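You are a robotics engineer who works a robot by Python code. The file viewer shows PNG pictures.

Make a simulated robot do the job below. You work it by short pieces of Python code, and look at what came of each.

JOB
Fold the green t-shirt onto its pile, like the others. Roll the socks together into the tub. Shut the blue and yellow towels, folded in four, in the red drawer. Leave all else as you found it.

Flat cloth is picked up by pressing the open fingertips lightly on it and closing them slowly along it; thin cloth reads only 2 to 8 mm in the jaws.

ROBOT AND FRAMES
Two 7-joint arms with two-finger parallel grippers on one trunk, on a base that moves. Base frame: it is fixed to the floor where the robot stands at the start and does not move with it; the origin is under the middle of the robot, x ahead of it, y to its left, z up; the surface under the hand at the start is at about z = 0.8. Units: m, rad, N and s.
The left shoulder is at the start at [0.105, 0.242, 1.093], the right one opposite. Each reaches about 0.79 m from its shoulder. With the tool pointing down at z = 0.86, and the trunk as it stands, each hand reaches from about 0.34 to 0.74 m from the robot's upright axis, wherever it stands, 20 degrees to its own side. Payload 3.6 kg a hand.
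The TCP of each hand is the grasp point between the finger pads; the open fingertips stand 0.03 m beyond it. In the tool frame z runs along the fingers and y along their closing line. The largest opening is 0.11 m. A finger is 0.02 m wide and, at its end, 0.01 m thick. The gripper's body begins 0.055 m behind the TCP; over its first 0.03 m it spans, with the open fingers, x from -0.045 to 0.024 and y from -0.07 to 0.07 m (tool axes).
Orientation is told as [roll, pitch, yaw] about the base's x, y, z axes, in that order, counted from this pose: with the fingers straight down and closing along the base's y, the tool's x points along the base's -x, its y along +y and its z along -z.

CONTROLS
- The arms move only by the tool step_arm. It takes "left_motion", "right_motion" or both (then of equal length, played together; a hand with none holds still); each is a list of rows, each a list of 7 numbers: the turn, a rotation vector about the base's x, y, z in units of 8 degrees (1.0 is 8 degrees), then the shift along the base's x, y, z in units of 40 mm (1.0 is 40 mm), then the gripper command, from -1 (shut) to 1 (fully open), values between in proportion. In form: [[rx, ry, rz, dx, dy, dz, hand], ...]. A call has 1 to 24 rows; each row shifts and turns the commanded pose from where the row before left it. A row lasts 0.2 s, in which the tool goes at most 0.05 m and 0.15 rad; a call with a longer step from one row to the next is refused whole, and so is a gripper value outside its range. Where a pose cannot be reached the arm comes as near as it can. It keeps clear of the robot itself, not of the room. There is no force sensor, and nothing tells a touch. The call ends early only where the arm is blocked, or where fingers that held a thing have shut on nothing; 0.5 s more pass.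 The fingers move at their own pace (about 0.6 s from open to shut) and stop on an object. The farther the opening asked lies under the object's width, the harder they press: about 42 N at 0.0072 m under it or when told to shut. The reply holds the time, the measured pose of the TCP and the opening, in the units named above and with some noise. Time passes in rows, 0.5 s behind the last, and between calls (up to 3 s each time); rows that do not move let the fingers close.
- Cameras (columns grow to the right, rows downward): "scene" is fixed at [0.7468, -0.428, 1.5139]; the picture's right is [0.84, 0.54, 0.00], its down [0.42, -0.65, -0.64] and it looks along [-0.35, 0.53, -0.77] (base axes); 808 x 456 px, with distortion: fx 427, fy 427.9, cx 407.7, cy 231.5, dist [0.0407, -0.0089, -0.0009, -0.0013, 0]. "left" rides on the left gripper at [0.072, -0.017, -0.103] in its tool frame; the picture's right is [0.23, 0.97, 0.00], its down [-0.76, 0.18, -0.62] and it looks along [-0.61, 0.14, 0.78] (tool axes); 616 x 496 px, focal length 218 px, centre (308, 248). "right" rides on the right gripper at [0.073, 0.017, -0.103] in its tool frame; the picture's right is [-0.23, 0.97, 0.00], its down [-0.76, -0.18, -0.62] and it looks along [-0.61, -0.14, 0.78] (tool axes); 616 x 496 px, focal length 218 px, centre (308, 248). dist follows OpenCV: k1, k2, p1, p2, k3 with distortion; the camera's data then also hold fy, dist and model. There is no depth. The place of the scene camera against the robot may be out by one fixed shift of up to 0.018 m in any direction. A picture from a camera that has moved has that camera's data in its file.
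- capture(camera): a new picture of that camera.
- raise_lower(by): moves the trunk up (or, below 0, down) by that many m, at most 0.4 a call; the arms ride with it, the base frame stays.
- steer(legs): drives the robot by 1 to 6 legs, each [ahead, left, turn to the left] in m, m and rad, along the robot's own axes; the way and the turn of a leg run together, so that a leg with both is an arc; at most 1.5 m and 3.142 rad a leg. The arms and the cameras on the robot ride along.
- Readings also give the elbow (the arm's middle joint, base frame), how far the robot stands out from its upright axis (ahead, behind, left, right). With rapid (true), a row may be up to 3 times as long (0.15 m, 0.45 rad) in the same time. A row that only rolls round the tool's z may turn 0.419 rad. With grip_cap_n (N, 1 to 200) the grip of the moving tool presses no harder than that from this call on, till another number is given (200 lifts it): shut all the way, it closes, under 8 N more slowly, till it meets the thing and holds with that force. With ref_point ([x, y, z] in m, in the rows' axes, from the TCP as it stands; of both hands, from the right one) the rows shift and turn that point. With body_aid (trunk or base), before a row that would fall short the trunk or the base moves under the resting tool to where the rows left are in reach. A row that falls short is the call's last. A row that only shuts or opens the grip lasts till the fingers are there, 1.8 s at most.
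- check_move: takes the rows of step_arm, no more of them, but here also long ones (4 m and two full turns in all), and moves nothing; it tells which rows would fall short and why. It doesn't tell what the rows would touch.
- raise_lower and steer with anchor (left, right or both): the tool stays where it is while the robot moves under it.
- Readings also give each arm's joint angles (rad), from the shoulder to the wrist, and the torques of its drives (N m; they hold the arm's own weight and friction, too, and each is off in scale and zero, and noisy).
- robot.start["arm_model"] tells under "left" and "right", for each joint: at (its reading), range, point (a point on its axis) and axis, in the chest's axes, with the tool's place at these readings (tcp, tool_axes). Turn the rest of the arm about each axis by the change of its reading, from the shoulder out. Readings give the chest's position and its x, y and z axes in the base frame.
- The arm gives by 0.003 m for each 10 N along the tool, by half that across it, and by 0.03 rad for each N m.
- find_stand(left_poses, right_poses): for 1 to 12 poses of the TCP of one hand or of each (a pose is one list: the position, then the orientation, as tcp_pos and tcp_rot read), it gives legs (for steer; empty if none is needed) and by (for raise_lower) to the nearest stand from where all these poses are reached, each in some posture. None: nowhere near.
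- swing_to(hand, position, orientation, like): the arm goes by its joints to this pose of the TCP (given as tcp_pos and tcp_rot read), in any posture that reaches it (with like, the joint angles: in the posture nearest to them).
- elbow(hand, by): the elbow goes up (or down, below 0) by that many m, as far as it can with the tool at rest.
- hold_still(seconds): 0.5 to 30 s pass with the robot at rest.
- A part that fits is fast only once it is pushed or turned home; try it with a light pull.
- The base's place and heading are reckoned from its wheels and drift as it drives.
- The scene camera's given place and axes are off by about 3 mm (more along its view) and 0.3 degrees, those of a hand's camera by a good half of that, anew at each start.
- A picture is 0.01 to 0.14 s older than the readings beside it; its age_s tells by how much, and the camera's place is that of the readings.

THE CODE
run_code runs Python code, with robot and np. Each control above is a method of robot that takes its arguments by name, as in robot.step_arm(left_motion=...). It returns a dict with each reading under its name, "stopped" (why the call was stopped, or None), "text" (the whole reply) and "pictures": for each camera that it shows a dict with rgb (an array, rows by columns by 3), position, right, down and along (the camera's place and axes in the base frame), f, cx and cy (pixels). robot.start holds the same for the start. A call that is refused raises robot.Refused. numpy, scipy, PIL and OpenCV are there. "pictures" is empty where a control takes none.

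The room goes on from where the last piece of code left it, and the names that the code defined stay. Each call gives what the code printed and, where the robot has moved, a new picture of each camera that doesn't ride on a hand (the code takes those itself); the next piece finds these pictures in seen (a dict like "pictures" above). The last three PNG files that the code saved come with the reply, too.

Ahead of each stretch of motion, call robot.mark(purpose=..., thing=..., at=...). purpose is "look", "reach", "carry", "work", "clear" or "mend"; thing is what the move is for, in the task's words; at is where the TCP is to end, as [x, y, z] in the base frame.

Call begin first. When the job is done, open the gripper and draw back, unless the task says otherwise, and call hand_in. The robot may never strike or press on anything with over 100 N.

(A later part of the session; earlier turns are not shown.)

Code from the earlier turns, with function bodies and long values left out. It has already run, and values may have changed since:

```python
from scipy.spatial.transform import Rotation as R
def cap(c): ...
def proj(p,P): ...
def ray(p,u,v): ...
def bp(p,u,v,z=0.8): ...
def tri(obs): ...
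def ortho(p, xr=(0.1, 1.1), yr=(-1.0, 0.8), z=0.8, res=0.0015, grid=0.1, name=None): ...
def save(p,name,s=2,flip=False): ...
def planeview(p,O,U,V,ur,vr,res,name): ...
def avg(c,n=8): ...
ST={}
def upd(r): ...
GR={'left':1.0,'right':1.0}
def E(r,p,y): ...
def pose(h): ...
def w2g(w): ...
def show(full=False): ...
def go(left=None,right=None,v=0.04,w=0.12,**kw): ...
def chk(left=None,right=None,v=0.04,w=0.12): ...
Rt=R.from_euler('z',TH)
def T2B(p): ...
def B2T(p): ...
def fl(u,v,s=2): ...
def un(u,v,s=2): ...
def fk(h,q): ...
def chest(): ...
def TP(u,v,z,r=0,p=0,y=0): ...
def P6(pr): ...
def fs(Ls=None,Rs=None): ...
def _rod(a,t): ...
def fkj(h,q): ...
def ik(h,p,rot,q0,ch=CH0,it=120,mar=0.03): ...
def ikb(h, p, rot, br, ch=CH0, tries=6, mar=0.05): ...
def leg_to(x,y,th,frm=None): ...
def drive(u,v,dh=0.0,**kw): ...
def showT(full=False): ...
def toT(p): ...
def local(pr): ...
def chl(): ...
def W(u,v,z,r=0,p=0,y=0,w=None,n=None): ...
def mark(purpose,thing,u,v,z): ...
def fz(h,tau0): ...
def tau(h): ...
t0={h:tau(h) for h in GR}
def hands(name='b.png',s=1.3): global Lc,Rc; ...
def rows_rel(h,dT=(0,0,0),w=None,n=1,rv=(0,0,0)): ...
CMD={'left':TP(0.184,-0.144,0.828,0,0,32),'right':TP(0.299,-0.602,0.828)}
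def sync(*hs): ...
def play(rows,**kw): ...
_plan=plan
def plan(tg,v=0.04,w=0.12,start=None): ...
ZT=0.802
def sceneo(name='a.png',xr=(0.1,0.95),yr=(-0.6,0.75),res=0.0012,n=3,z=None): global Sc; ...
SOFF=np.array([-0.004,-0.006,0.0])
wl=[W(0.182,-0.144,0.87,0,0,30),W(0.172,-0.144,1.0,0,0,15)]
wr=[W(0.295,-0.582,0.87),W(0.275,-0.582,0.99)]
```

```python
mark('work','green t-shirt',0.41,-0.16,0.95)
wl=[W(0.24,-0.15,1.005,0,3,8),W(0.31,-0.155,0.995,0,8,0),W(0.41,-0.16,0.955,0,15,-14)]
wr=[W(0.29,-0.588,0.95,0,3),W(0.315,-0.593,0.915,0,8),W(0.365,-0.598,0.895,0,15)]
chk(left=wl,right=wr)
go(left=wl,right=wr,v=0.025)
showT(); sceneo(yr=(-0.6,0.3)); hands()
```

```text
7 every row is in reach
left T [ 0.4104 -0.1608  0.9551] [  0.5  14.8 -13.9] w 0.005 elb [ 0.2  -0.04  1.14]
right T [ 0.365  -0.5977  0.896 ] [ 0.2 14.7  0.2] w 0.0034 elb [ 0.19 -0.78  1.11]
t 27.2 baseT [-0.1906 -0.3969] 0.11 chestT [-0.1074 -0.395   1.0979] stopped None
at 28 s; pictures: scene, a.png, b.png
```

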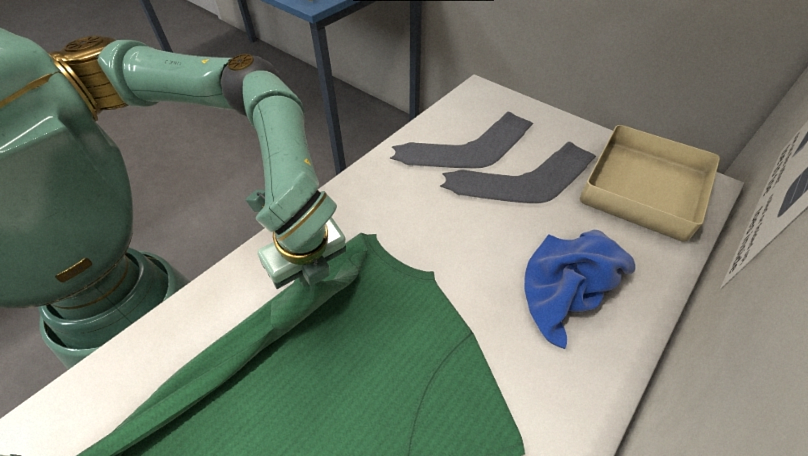

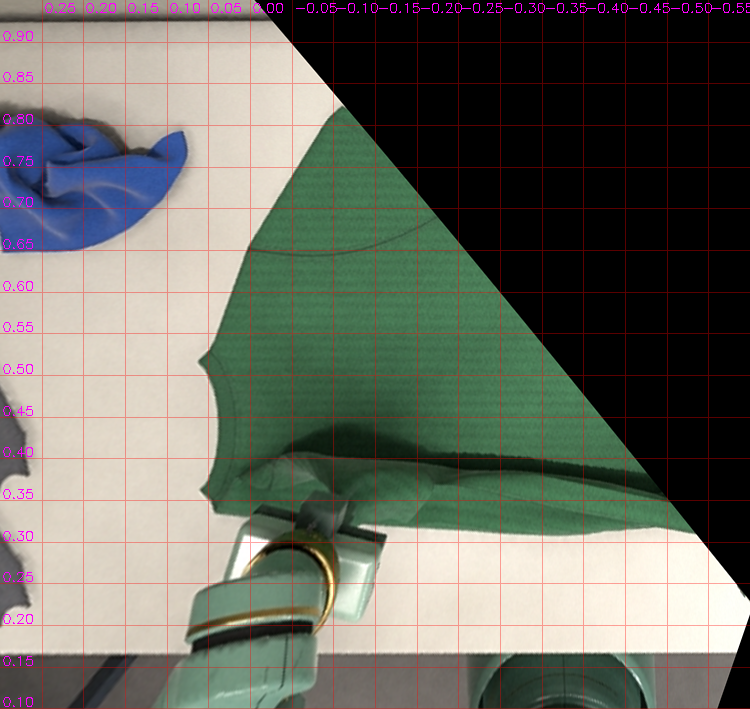

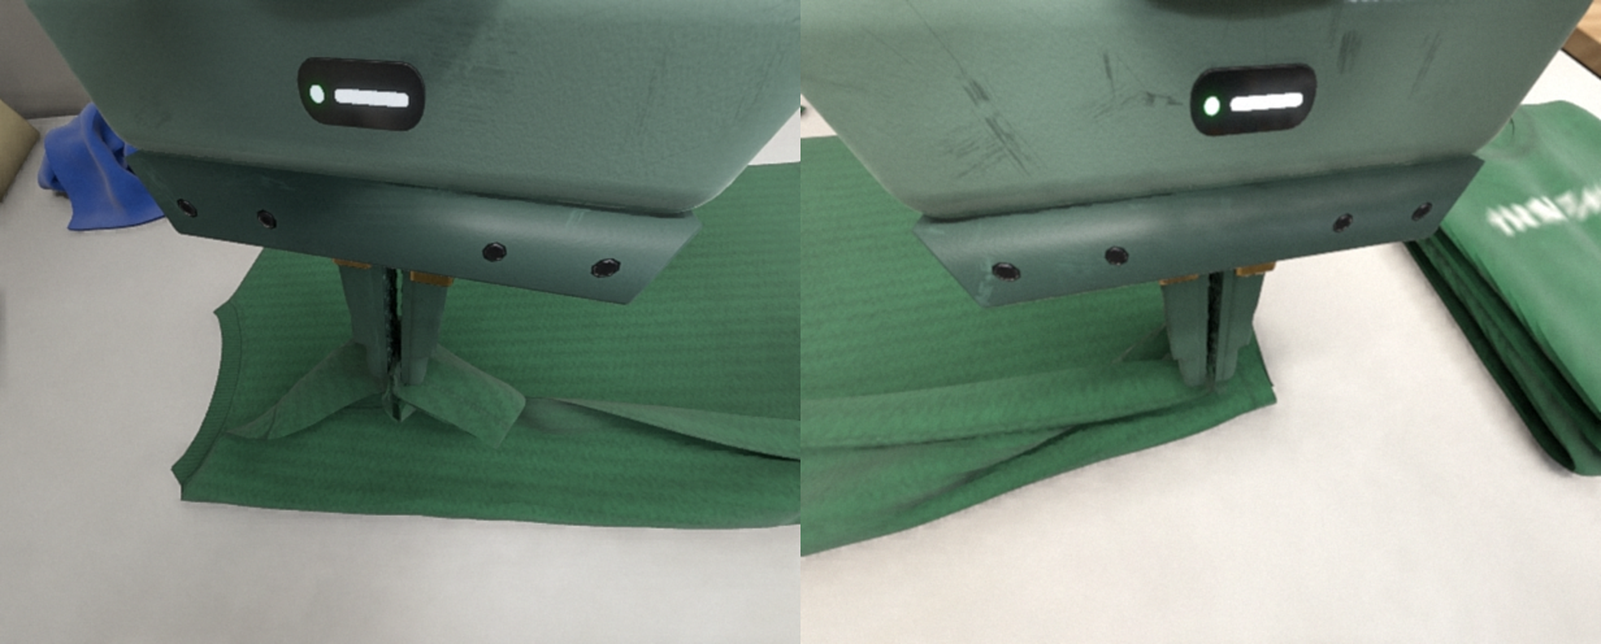

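```python
a=ortho(Lc,xr=(0.2,0.8),yr=(-0.7,0.15),z=ZT,res=0.0008,grid=0.05,name='a.png');b=ortho(Rc,xr=(0.2,0.8),yr=(-0.85,0.0),z=ZT,res=0.0008,grid=0.05,name='b.png')
save(Lc['rgb'][::-1,::-1][180:440,100:616],'c.png',3)
```

```text
at 28 s; pictures: a.png, b.png, c.png
```

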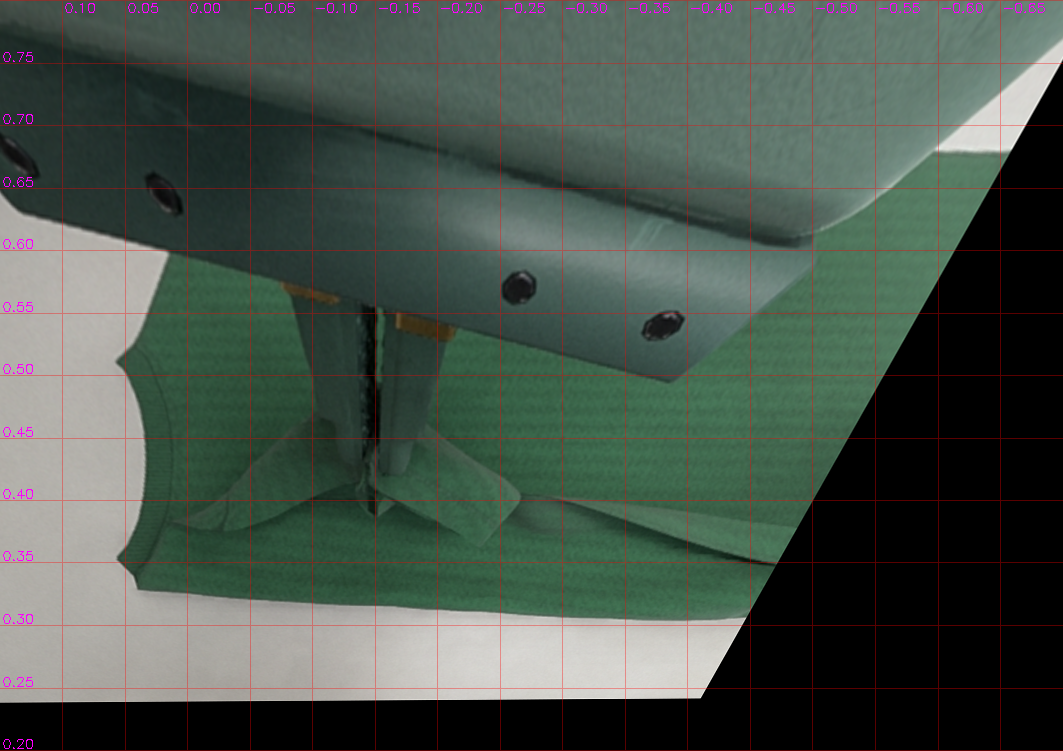

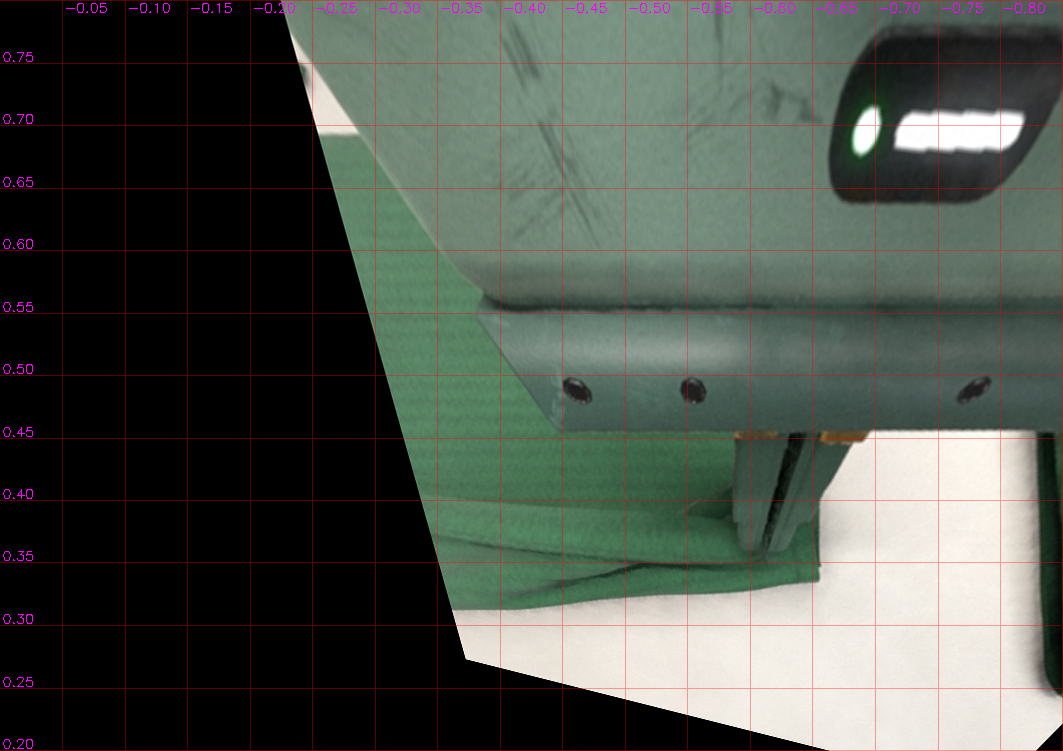

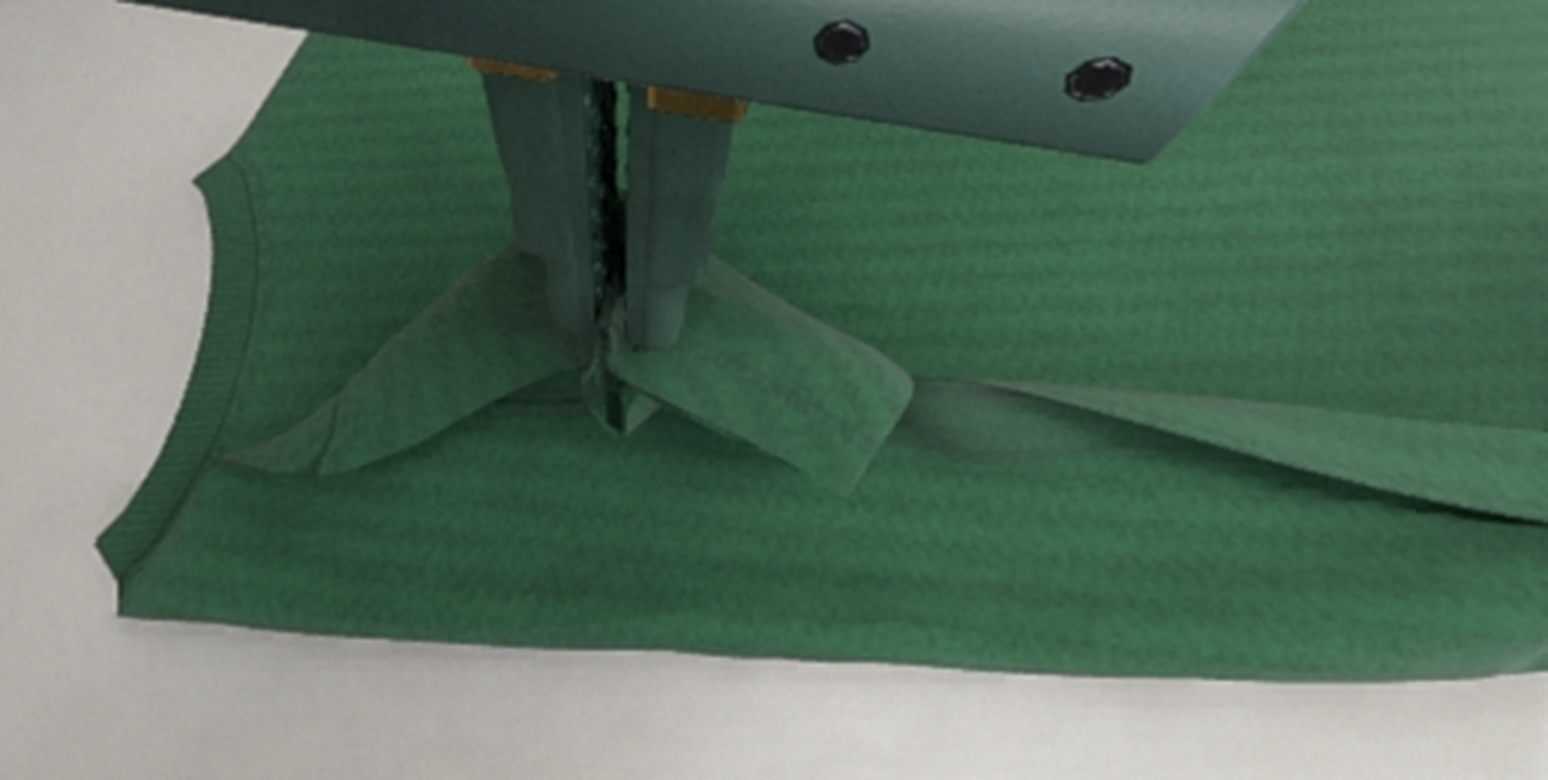

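```python
ZF=0.804   # fingertip height at touch
def F(u,v,h,r=0,p=0,y=0,w=None,n=None,rot=None):
    # waypoint by the fingertip centre: h above the table
    Q=E(r,p,y) if rot is None else rot
    P=np.array([u,v,ZF+h])-Q.apply([0,0,-0.03])
    return (T2B(P),Rt*Q,None if w is None else w2g(w),n)
def tipT(h):
    p,q=pose(h); t=B2T(p+q.apply([0,0,-0.03])); t[2]-=ZF; return t
mark('mend','green t-shirt',0.262,-0.15,1.0)
wl=[F(0.32,-0.155,0.165,0,15,0),F(0.255,-0.15,0.16,0,15,10)]
wr=[F(0.305,-0.598,0.075,0,15),F(0.265,-0.598,0.06,0,15)]
go(left=wl,right=wr,v=0.025)
showT(); sceneo(yr=(-0.6,0.3)); hands()
ortho(Rc,xr=(0.2,0.5),yr=(-0.75,-0.3),z=ZT,res=0.0008,grid=0.05,name='c.png');
```

```text
left T [ 0.2621 -0.1495  0.9937] [ 0.3 14.8  9.9] w 0.005 elb [0.11 0.07 1.18]
right T [ 0.273  -0.5979  0.8938] [-0.2 15.1  0.1] w 0.0034 elb [ 0.16 -0.83  1.12]
t 29.4 baseT [-0.1906 -0.3969] 0.11 chestT [-0.1072 -0.3951  1.0979] stopped None
at 30 s; pictures: scene, a.png, b.png, c.png
```

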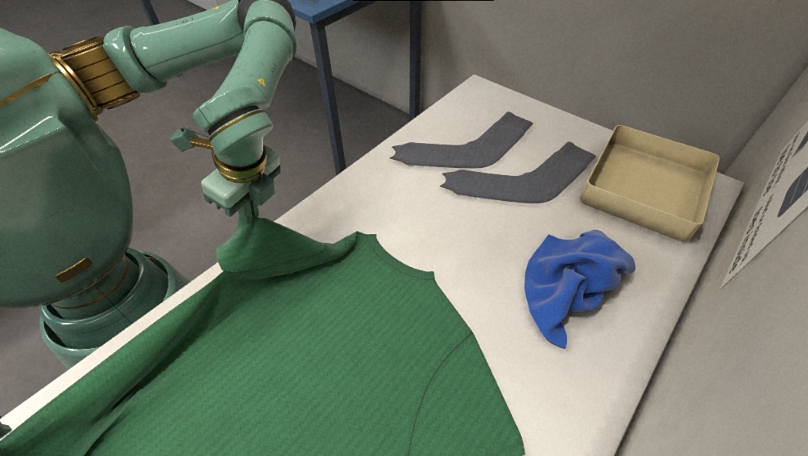

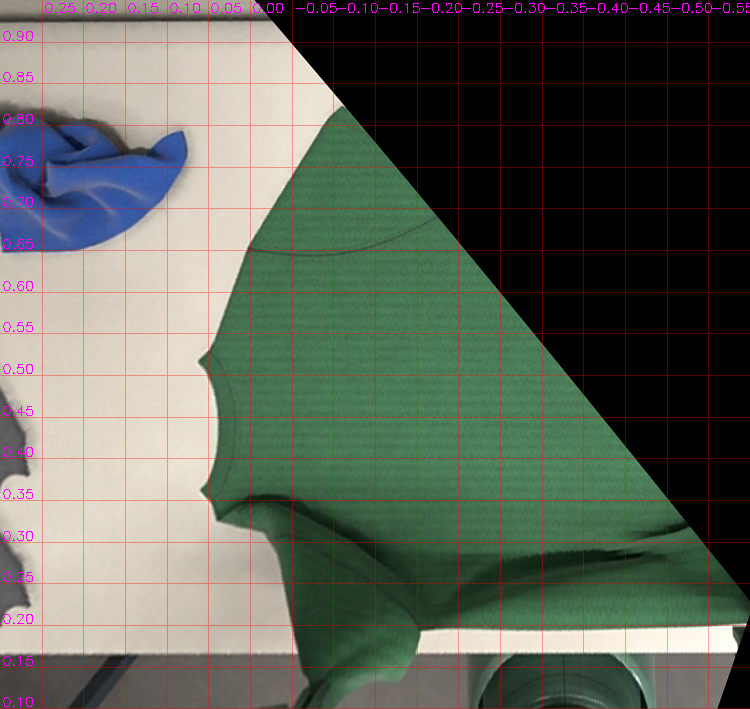

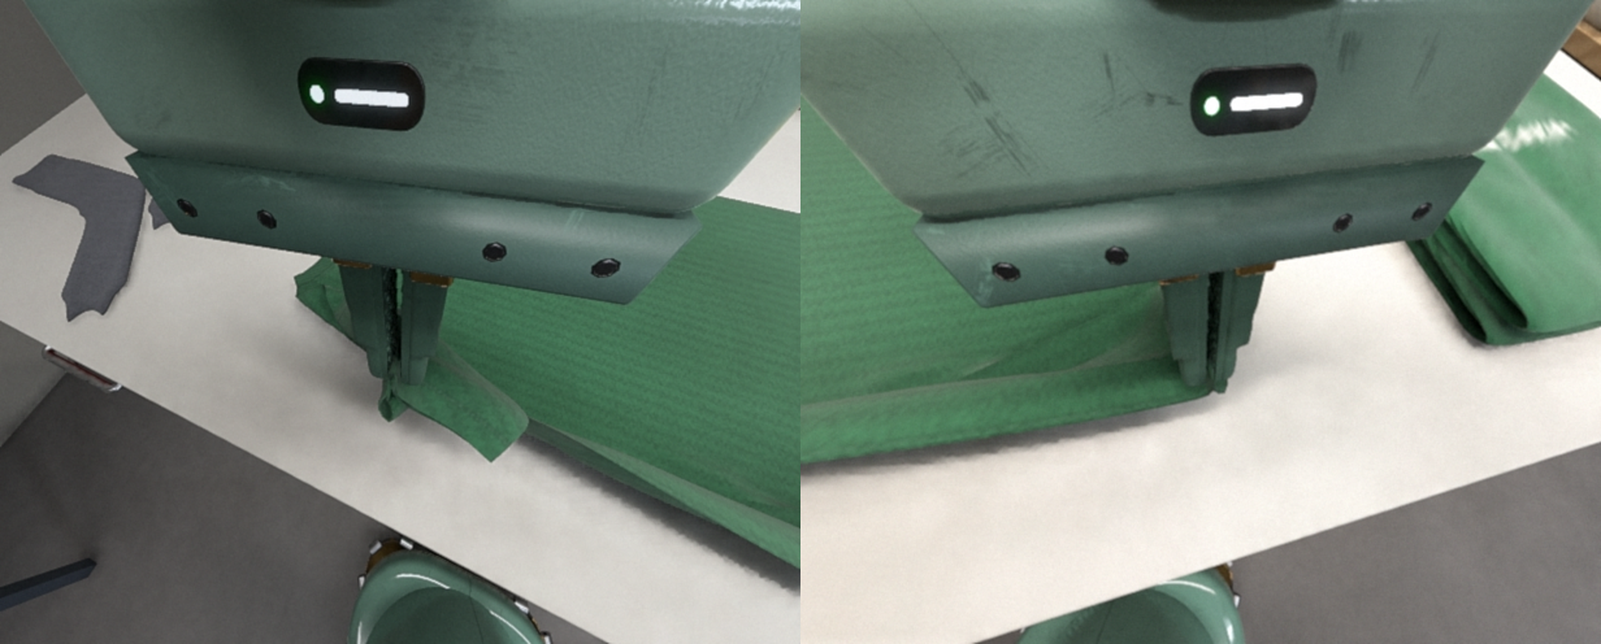

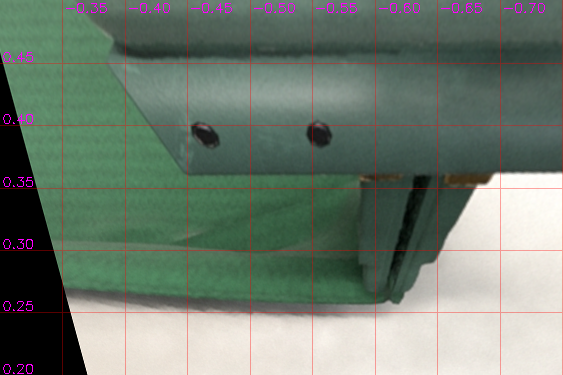

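```python
mark('mend','green t-shirt',0.21,-0.15,0.98)
go(left=[F(0.20,-0.155,0.145,0,15,20)],right=[F(0.238,-0.598,0.06,0,15)],v=0.02)
showT(); sceneo(yr=(-0.6,0.3)); hands()
```

```text
left T [ 0.2075 -0.1536  0.9784] [ 0.4 14.7 20. ] w 0.005 elb [0.08 0.1  1.17]
right T [ 0.2468 -0.5971  0.8932] [-0.1 15.1  0.1] w 0.0034 elb [ 0.15 -0.84  1.12]
t 31.0 baseT [-0.1906 -0.3969] 0.11 chestT [-0.1072 -0.395   1.0979] stopped None
at 32 s; pictures: scene, a.png, b.png
```

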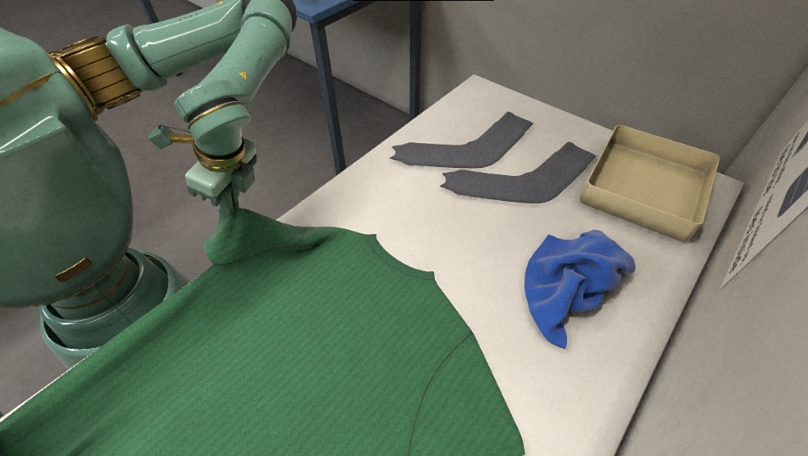

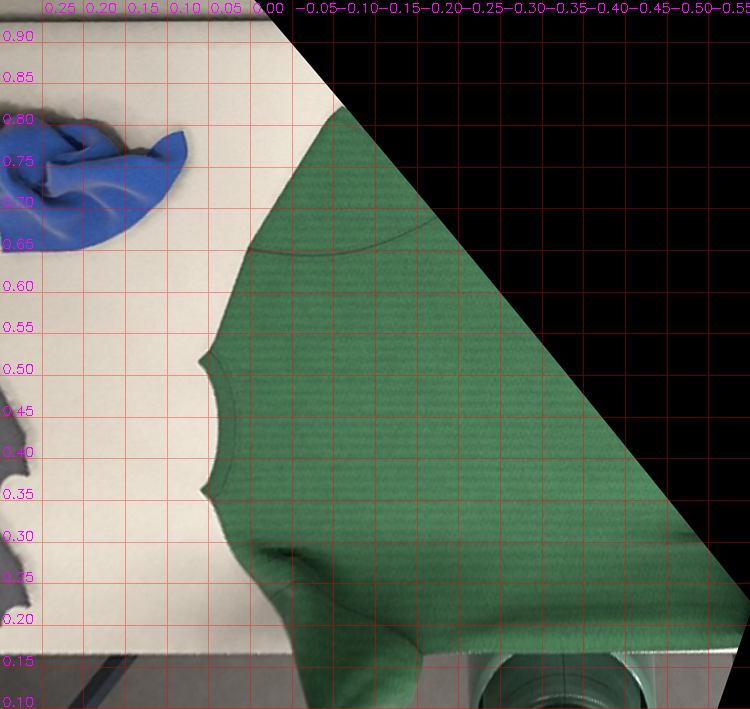

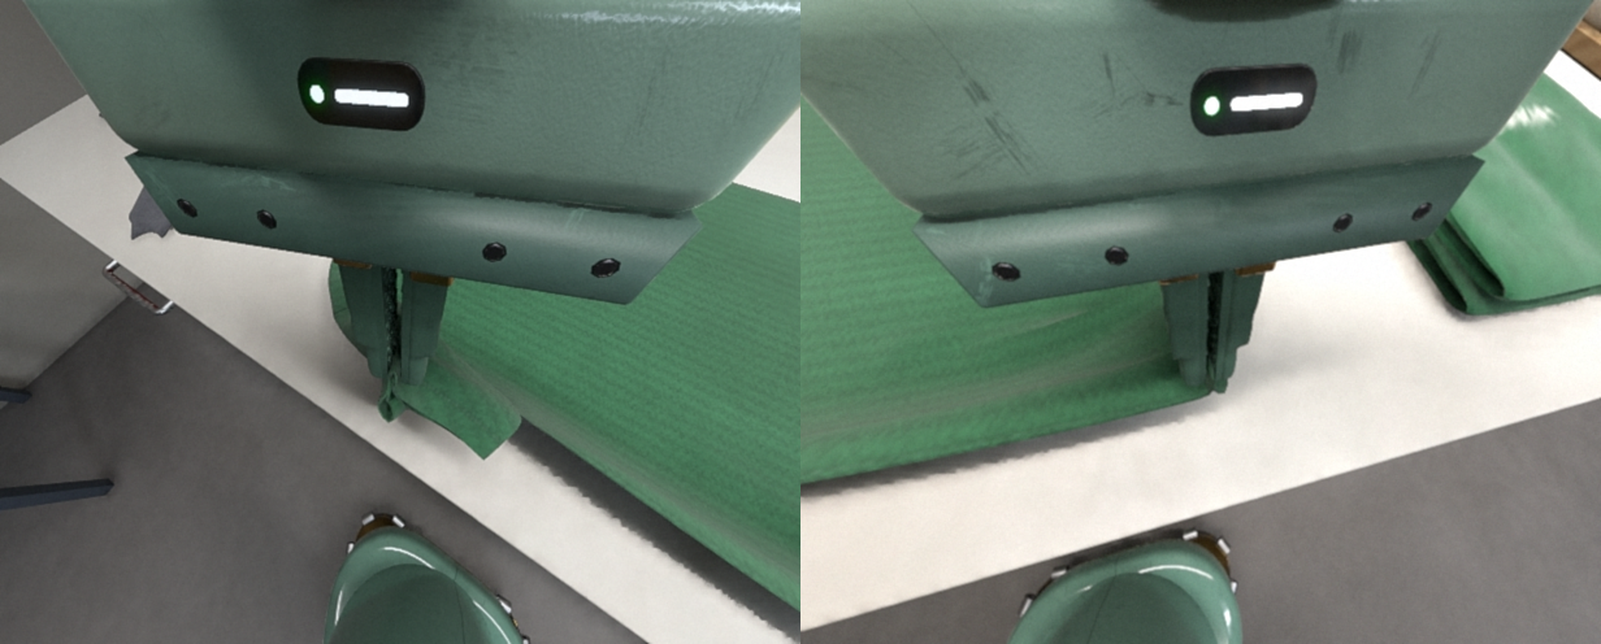

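```python
mark('work','green t-shirt',0.39,-0.148,0.885)
wl=[F(0.28,-0.148,0.135,0,20,15),F(0.375,-0.145,0.06,0,30,12)]
wr=[F(0.275,-0.595,0.052,0,22),F(0.305,-0.592,0.032,0,30)]
chk(left=wl,right=wr)
go(left=wl,right=wr,v=0.02)
showT(); sceneo(yr=(-0.6,0.3)); hands()
a=ortho(Lc,xr=(0.2,0.55),yr=(-0.45,0.15),z=ZT,res=0.0008,grid=0.05);b=ortho(Rc,xr=(0.2,0.55),yr=(-0.75,-0.3),z=ZT,res=0.0008,grid=0.05);save(np.hstack([a,b]),'c.png',1)
```

```text
7 every row is in reach
left T [ 0.3897 -0.1418  0.8899] [ 0.4 30.  12.2] w 0.005 elb [ 0.2  -0.04  1.08]
right T [ 0.3197 -0.5908  0.8628] [ 0.1 30.1  0.2] w 0.0034 elb [ 0.2  -0.77  1.1 ]
t 34.9 baseT [-0.1906 -0.3969] 0.11 chestT [-0.1074 -0.3948  1.0981] stopped None
at 35 s; pictures: scene, a.png, b.png, c.png
```

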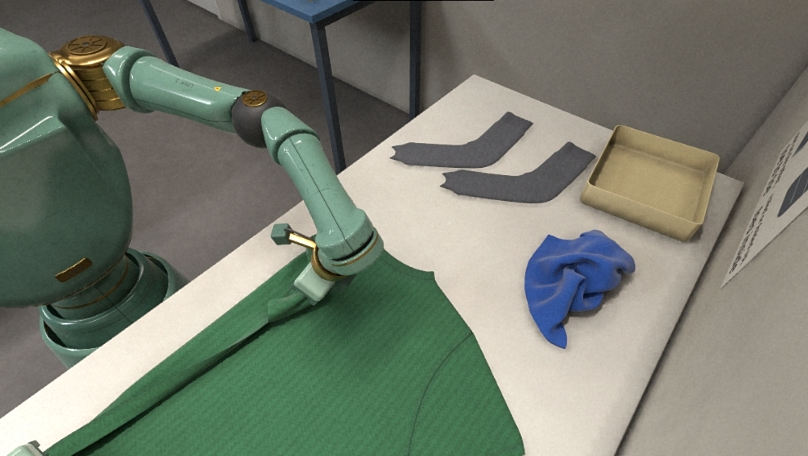

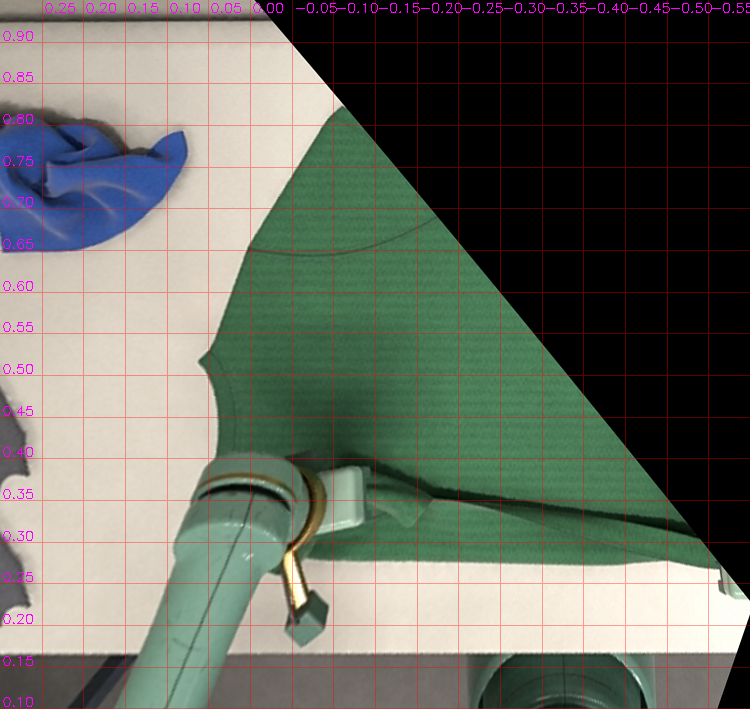

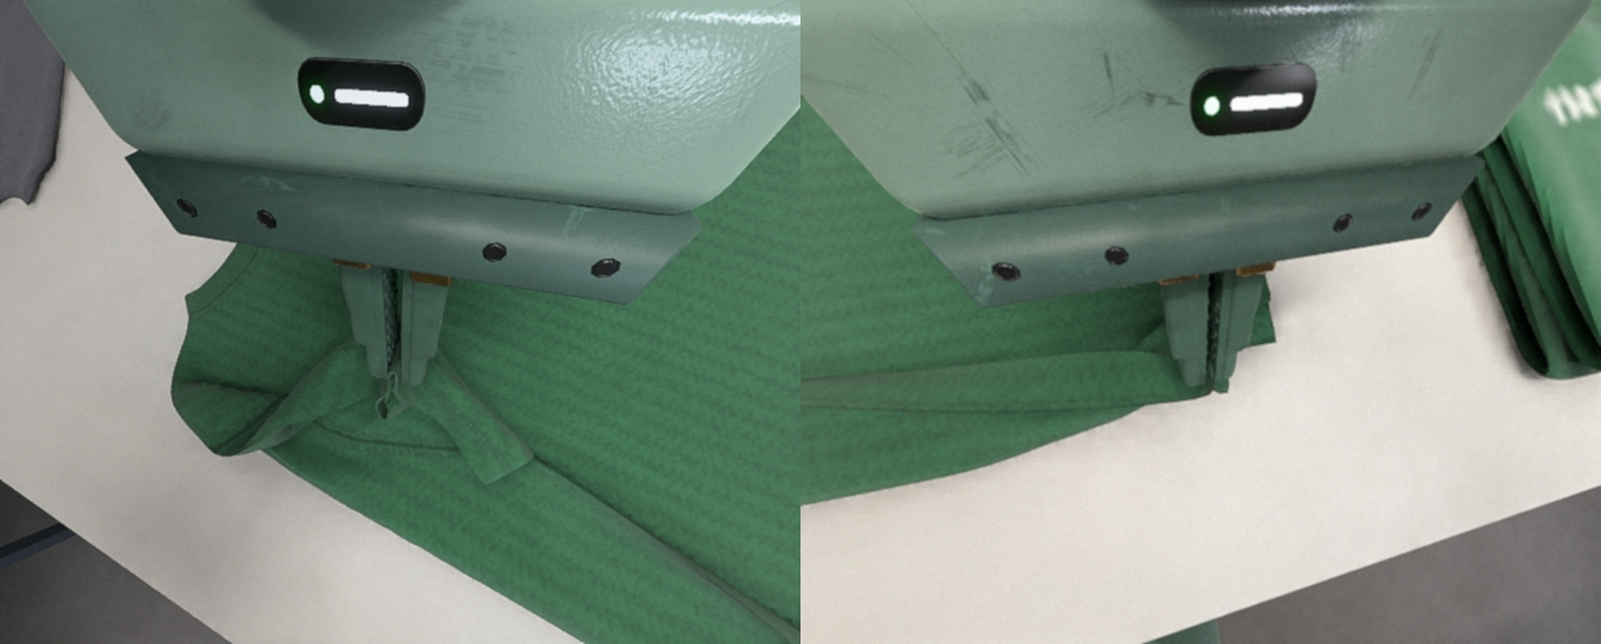

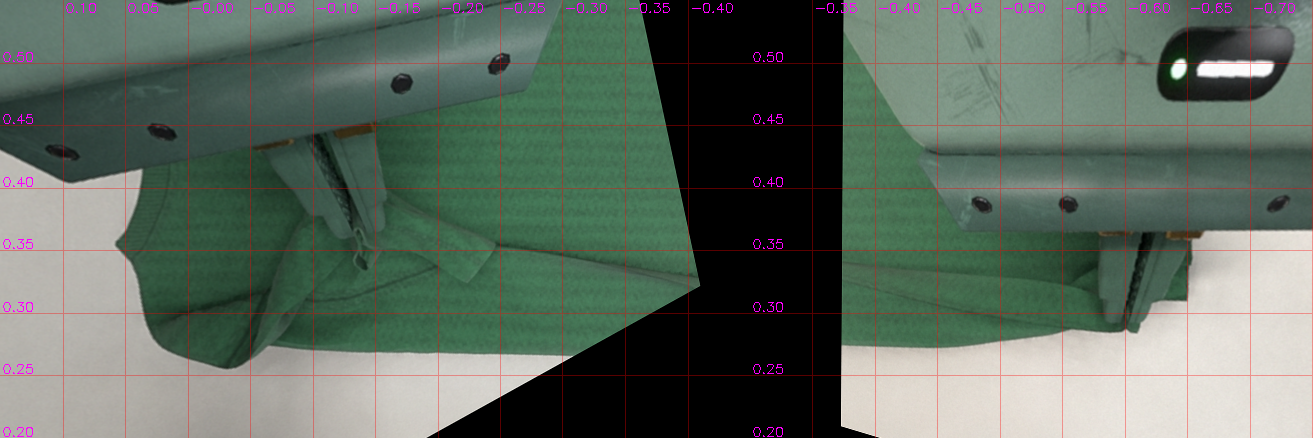

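```python
mark('work','green t-shirt',0.45,-0.16,0.86)
drive(-0.035,-0.395,anchor='both'); sync(); showT()
wl=[F(0.435,-0.16,0.045,0,40,5)];wr=[F(0.325,-0.598,0.025,0,40)]
chk(left=wl,right=wr)
go(left=wl,right=wr,v=0.015)
showT(); sceneo(yr=(-0.6,0.3)); hands()
def two(xr=(0.2,0.55),yl=(-0.45,0.15),yr=(-0.75,-0.3),name='c.png',res=0.0008,z=None):
    z=ZT if z is None else z
    a=ortho(Lc,xr=xr,yr=yl,z=z,res=res,grid=0.05);b=ortho(Rc,xr=xr,yr=yr,z=z,res=res,grid=0.05);save(np.hstack([a,b]),name,1)
two()
```

```text
left T [ 0.3911 -0.1412  0.8903] [ 0.6 30.1 12.3] w 0.005 elb [0.28 0.08 1.08]
right T [ 0.3225 -0.5896  0.8629] [ 0.1 30.1  0.2] w 0.0034 elb [ 0.3  -0.85  1.1 ]
t 39.1 baseT [-0.0365 -0.3929] 0.46 chestT [ 0.0504 -0.3925  1.0973] stopped None
2 left hand would fall short: row 2 (row 2: joint 5 at its end (1 is at the shoulder); short by 0.027 m and 0.087 rad; another posture of the arm reaches the last pose; with body_aid the robot looks for a place from which the rows are in reach)
left T [ 0.4294 -0.1508  0.8788] [ 0.3 36.1  8.1] w 0.005 elb [0.32 0.04 1.08]
right T [ 0.339  -0.596   0.8541] [-0.2 38.   0.1] w 0.0034 elb [ 0.31 -0.83  1.09]
t 40.7 baseT [-0.0366 -0.3928] 0.46 chestT [ 0.05   -0.3925  1.0972] stopped None
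at 41 s; pictures: scene, a.png, b.png, c.png
```

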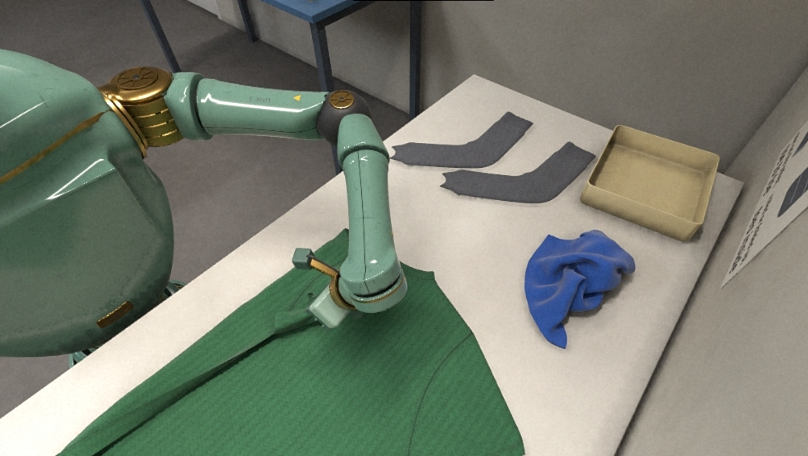

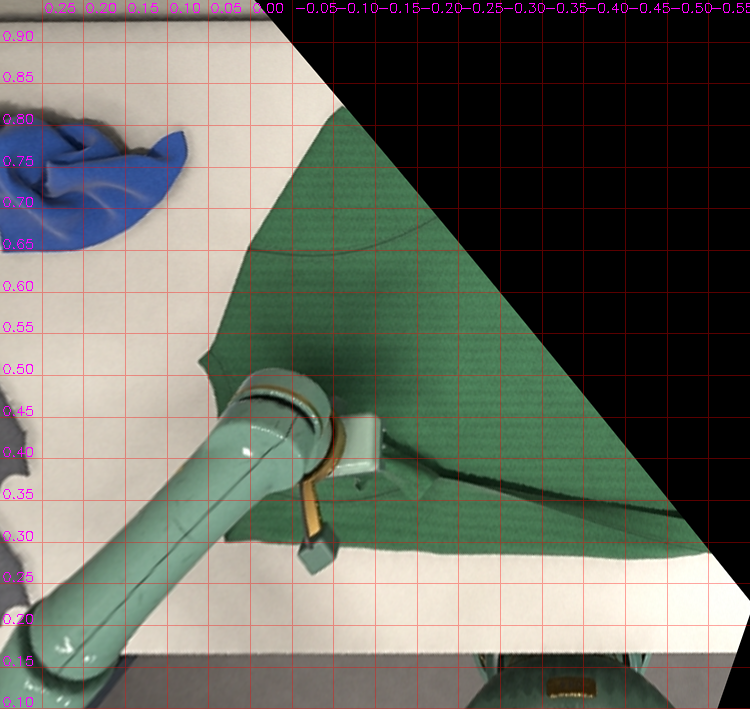

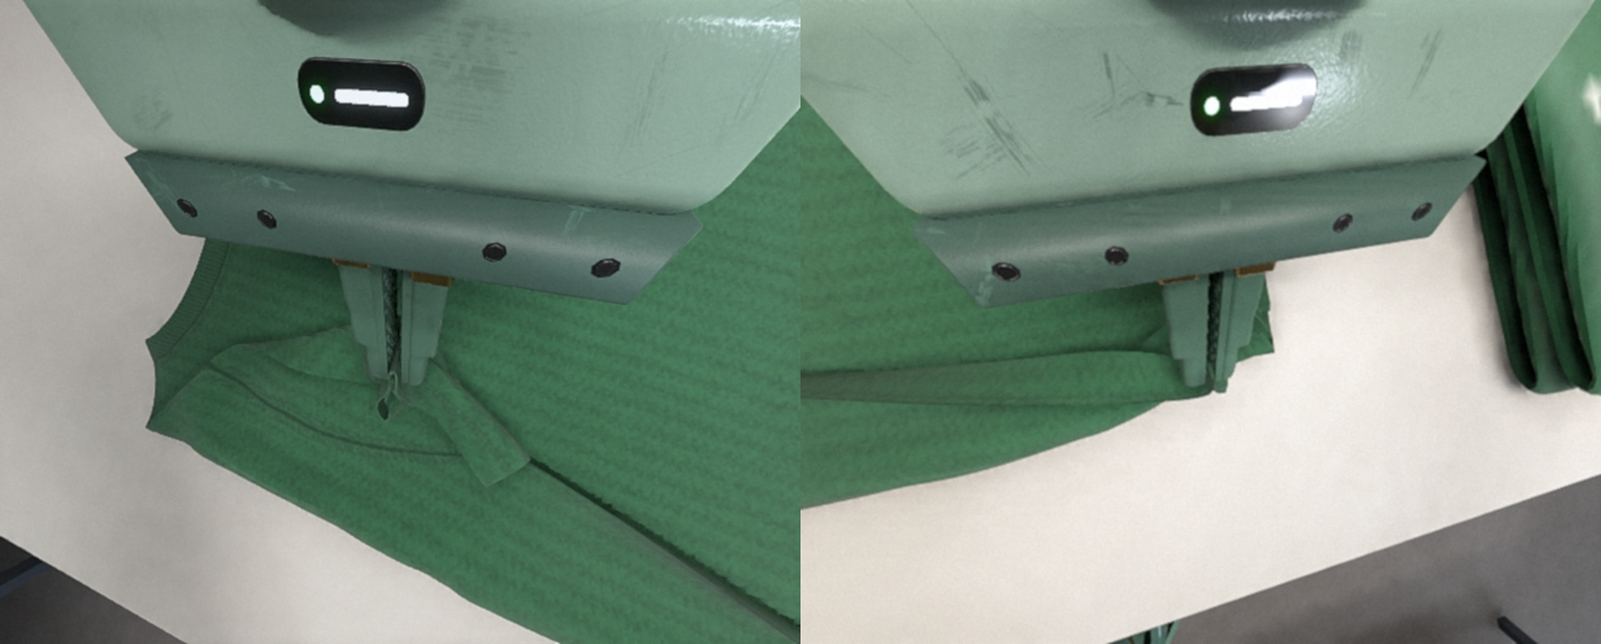

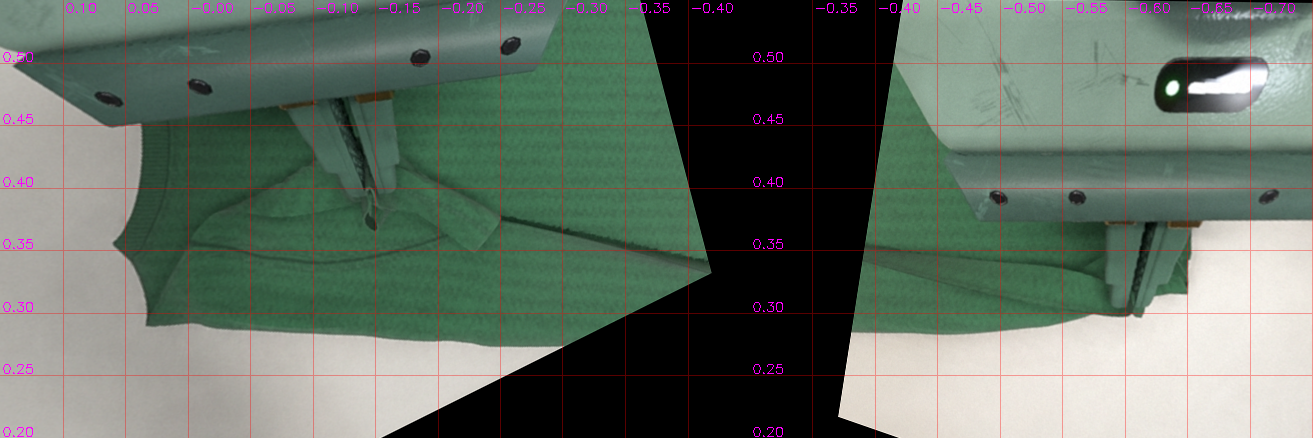

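```python
_play=play
def play(rows,**kw):
    ok=_play(rows,**kw)
    if 'short' in ST['text'] or 'fell' in ST['text']:
        print('SHORT:',[l for l in ST['text'].split('\n') if 'short' in l or 'fell' in l]); sync(*rows); return False
    return ok
print(ST['text']); sync(); print(tipT('left'),tipT('right'))
for p,y in((30,5),(25,5),(30,-10),(35,-20)):
    chk(left=[F(0.465,-0.158,0.02,0,p,y)],right=[F(0.335,-0.60,0.015,0,45)])
```

```text
time: 40.7
left_tcp_pos: [0.4085, -0.2007, 0.8788]
left_tcp_rot: [0.005, 0.63, 0.023]
left_width: 0.005
left_joint angles: [1.794, 0.747, -1.735, 1.52, 2.864, -2.243, 1.726]
left_joint torques: [12.71, 1.82, 7.51, 0.65, 0.25, 0.19, -0.14]
left_elbow: [0.3191, 0.003, 1.0839]
left hand out of reach, approached as far as the arm can: row 4 (row 4: joint 5 at its end (1 is at the shoulder); short by 0.013 m and 0.052 rad)
right_tcp_pos: [0.2658, -0.632, 0.8541]
right_tcp_rot: [-0.003, 0.663, -0.117]
right_width: 0.0034
right_joint angles: [1.84, 0.773, -1.894, 1.894, 2.712, -1.946, 1.681]
right_joint torques: [13.51, 0.61, 6.6, 0.42, 0.56, 0.13, 0.02]
right_elbow: [0.211, -0.863, 1.09]
left joints allow a turn about the tool's z of: [4.712, -1.396]
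right joints allow a turn about the tool's z of: [1.745, -5.061]
trunk travel left (down, up): [-0.211, 0.553]
robot x, y, heading: [-0.083, -0.3857, -0.111]
stands out: [0.63, 0.32, 0.5, 0.51]
chest position: [0.003, -0.3957, 1.0972]
chest axes: [[0.9642, -0.1136, -0.2397], [0.1171, 0.9931, 0.0], [0.238, -0.0281, 0.9709]]
[ 0.4119 -0.1531  0.0506] [ 0.3205 -0.5961  0.0265]
2 every row is in reach
2 every row is in reach
3 every row is in reach
5 every row is in reach
at 41 s; pictures: scene
```

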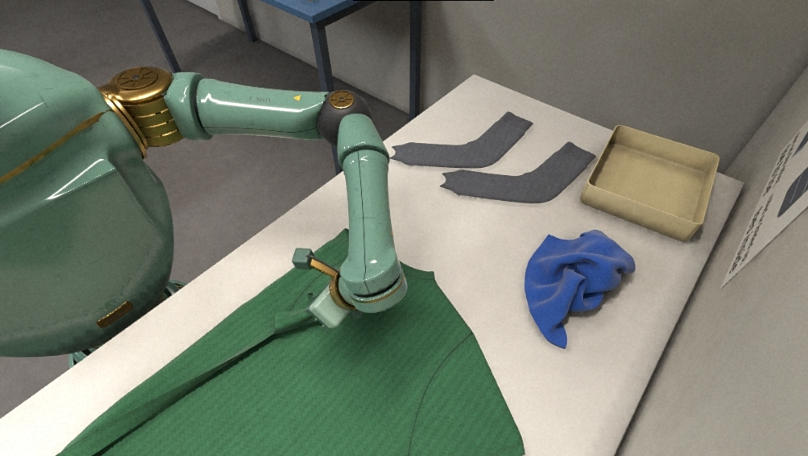

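```python
mark('work','green t-shirt',0.48,-0.15,0.855)
go(left=[F(0.465,-0.15,0.025,0,30,5)],right=[F(0.337,-0.603,0.016,0,45)],v=0.015)
showT(); sceneo(yr=(-0.6,0.3)); hands(); two()
```

```text
left T [ 0.4804 -0.1479  0.8541] [ 0.2 29.6  4.8] w 0.005 elb [0.33 0.01 1.07]
right T [ 0.3588 -0.6032  0.8411] [ 0.3 44.9  0.2] w 0.0034 elb [ 0.32 -0.82  1.08]
t 42.9 baseT [-0.0366 -0.3928] 0.46 chestT [ 0.05   -0.3924  1.0972] stopped None
at 43 s; pictures: scene, a.png, b.png, c.png
```

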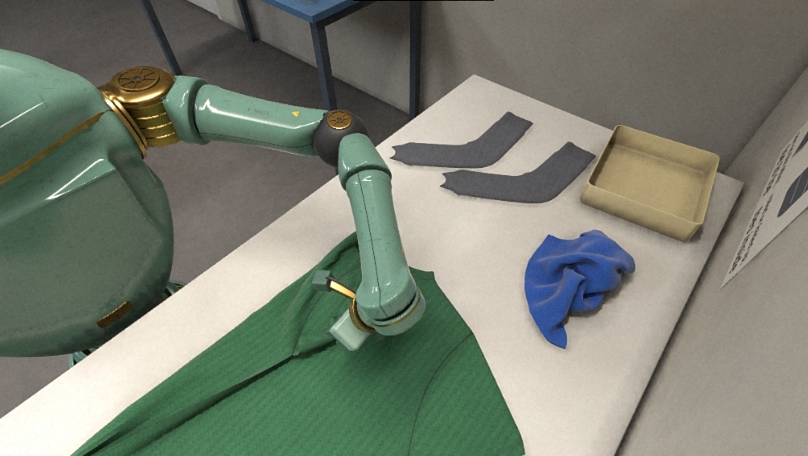

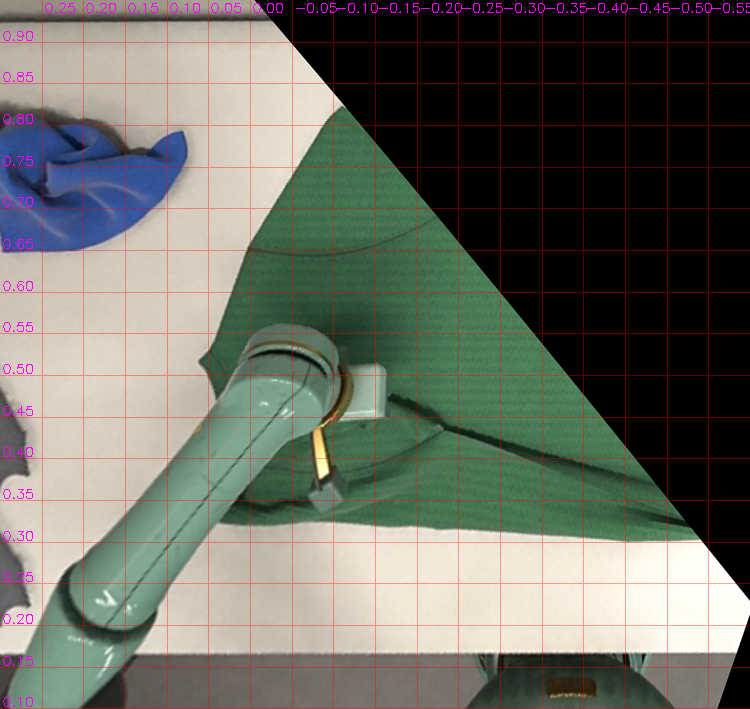

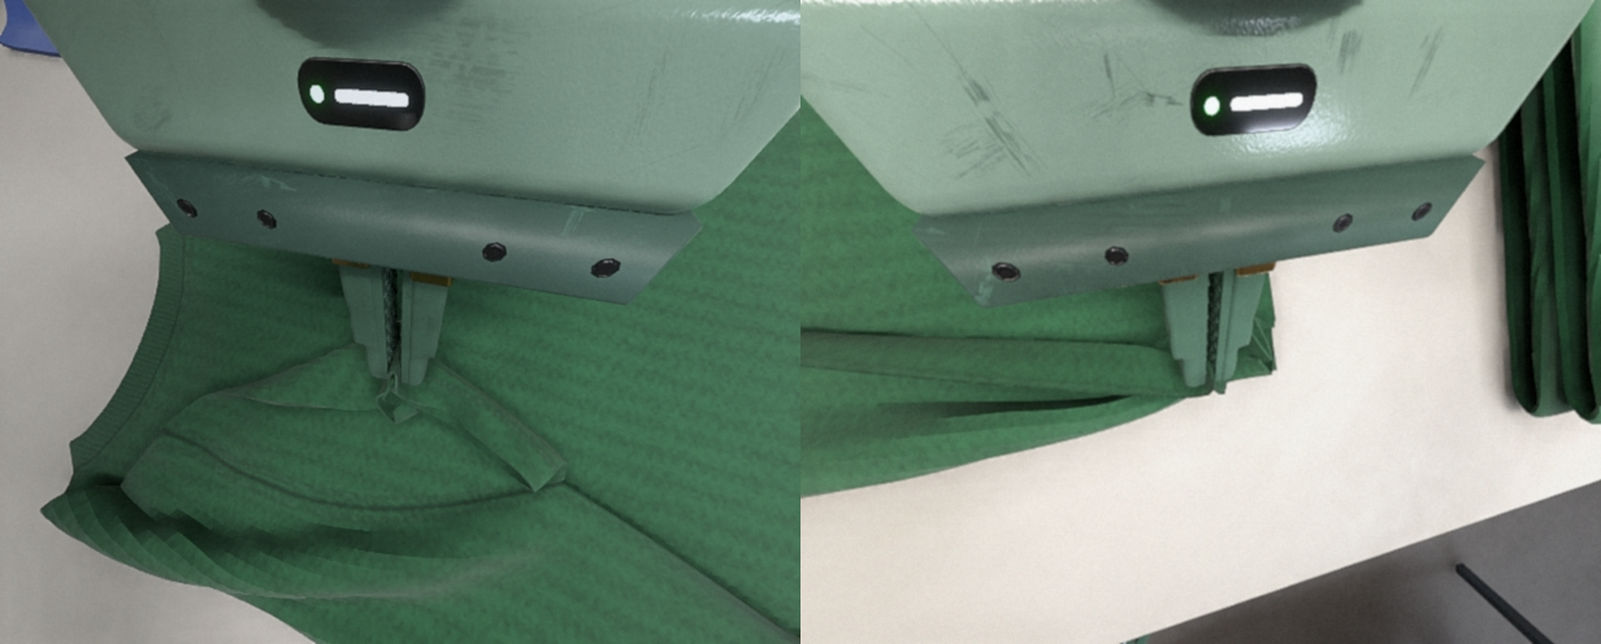

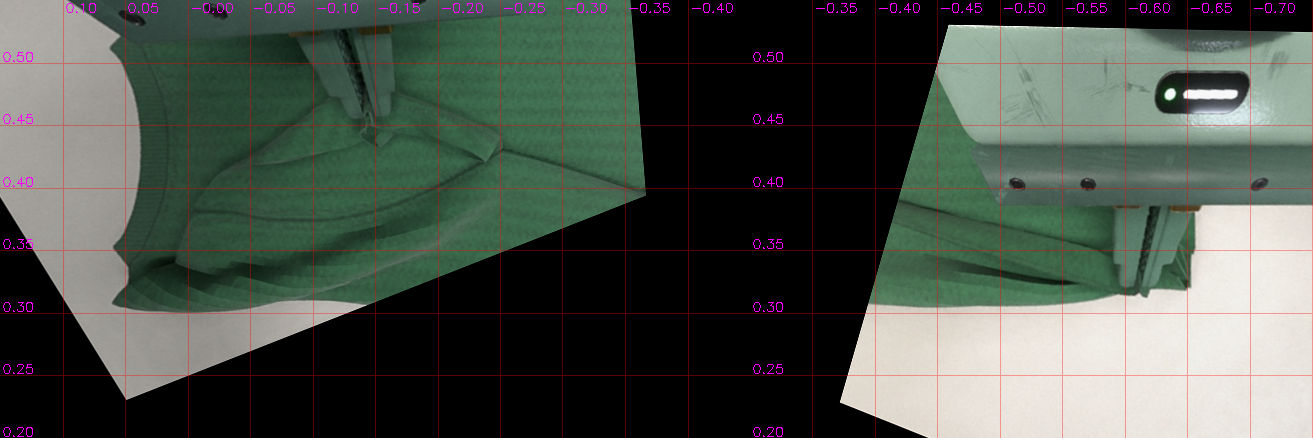

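```python
go(left=[F(0.44,-0.148,0.011,0,30,5)],right=[F(0.332,-0.606,0.012,0,45)],v=0.012)
showT(); sceneo(yr=(-0.6,0.3)); hands(); save(Lc['rgb'][::-1,::-1][150:496,0:500],'c.png',2.5)
```

```text
left T [ 0.4555 -0.1459  0.8419] [ 0.1 29.5  4.8] w 0.005 elb [0.32 0.03 1.06]
right T [ 0.3545 -0.6062  0.8384] [ 0.4 44.9  0.1] w 0.0034 elb [ 0.32 -0.82  1.08]
t 44.2 baseT [-0.0366 -0.3928] 0.46 chestT [ 0.0498 -0.3924  1.0974] stopped None
at 44 s; pictures: scene, a.png, b.png, c.png
```

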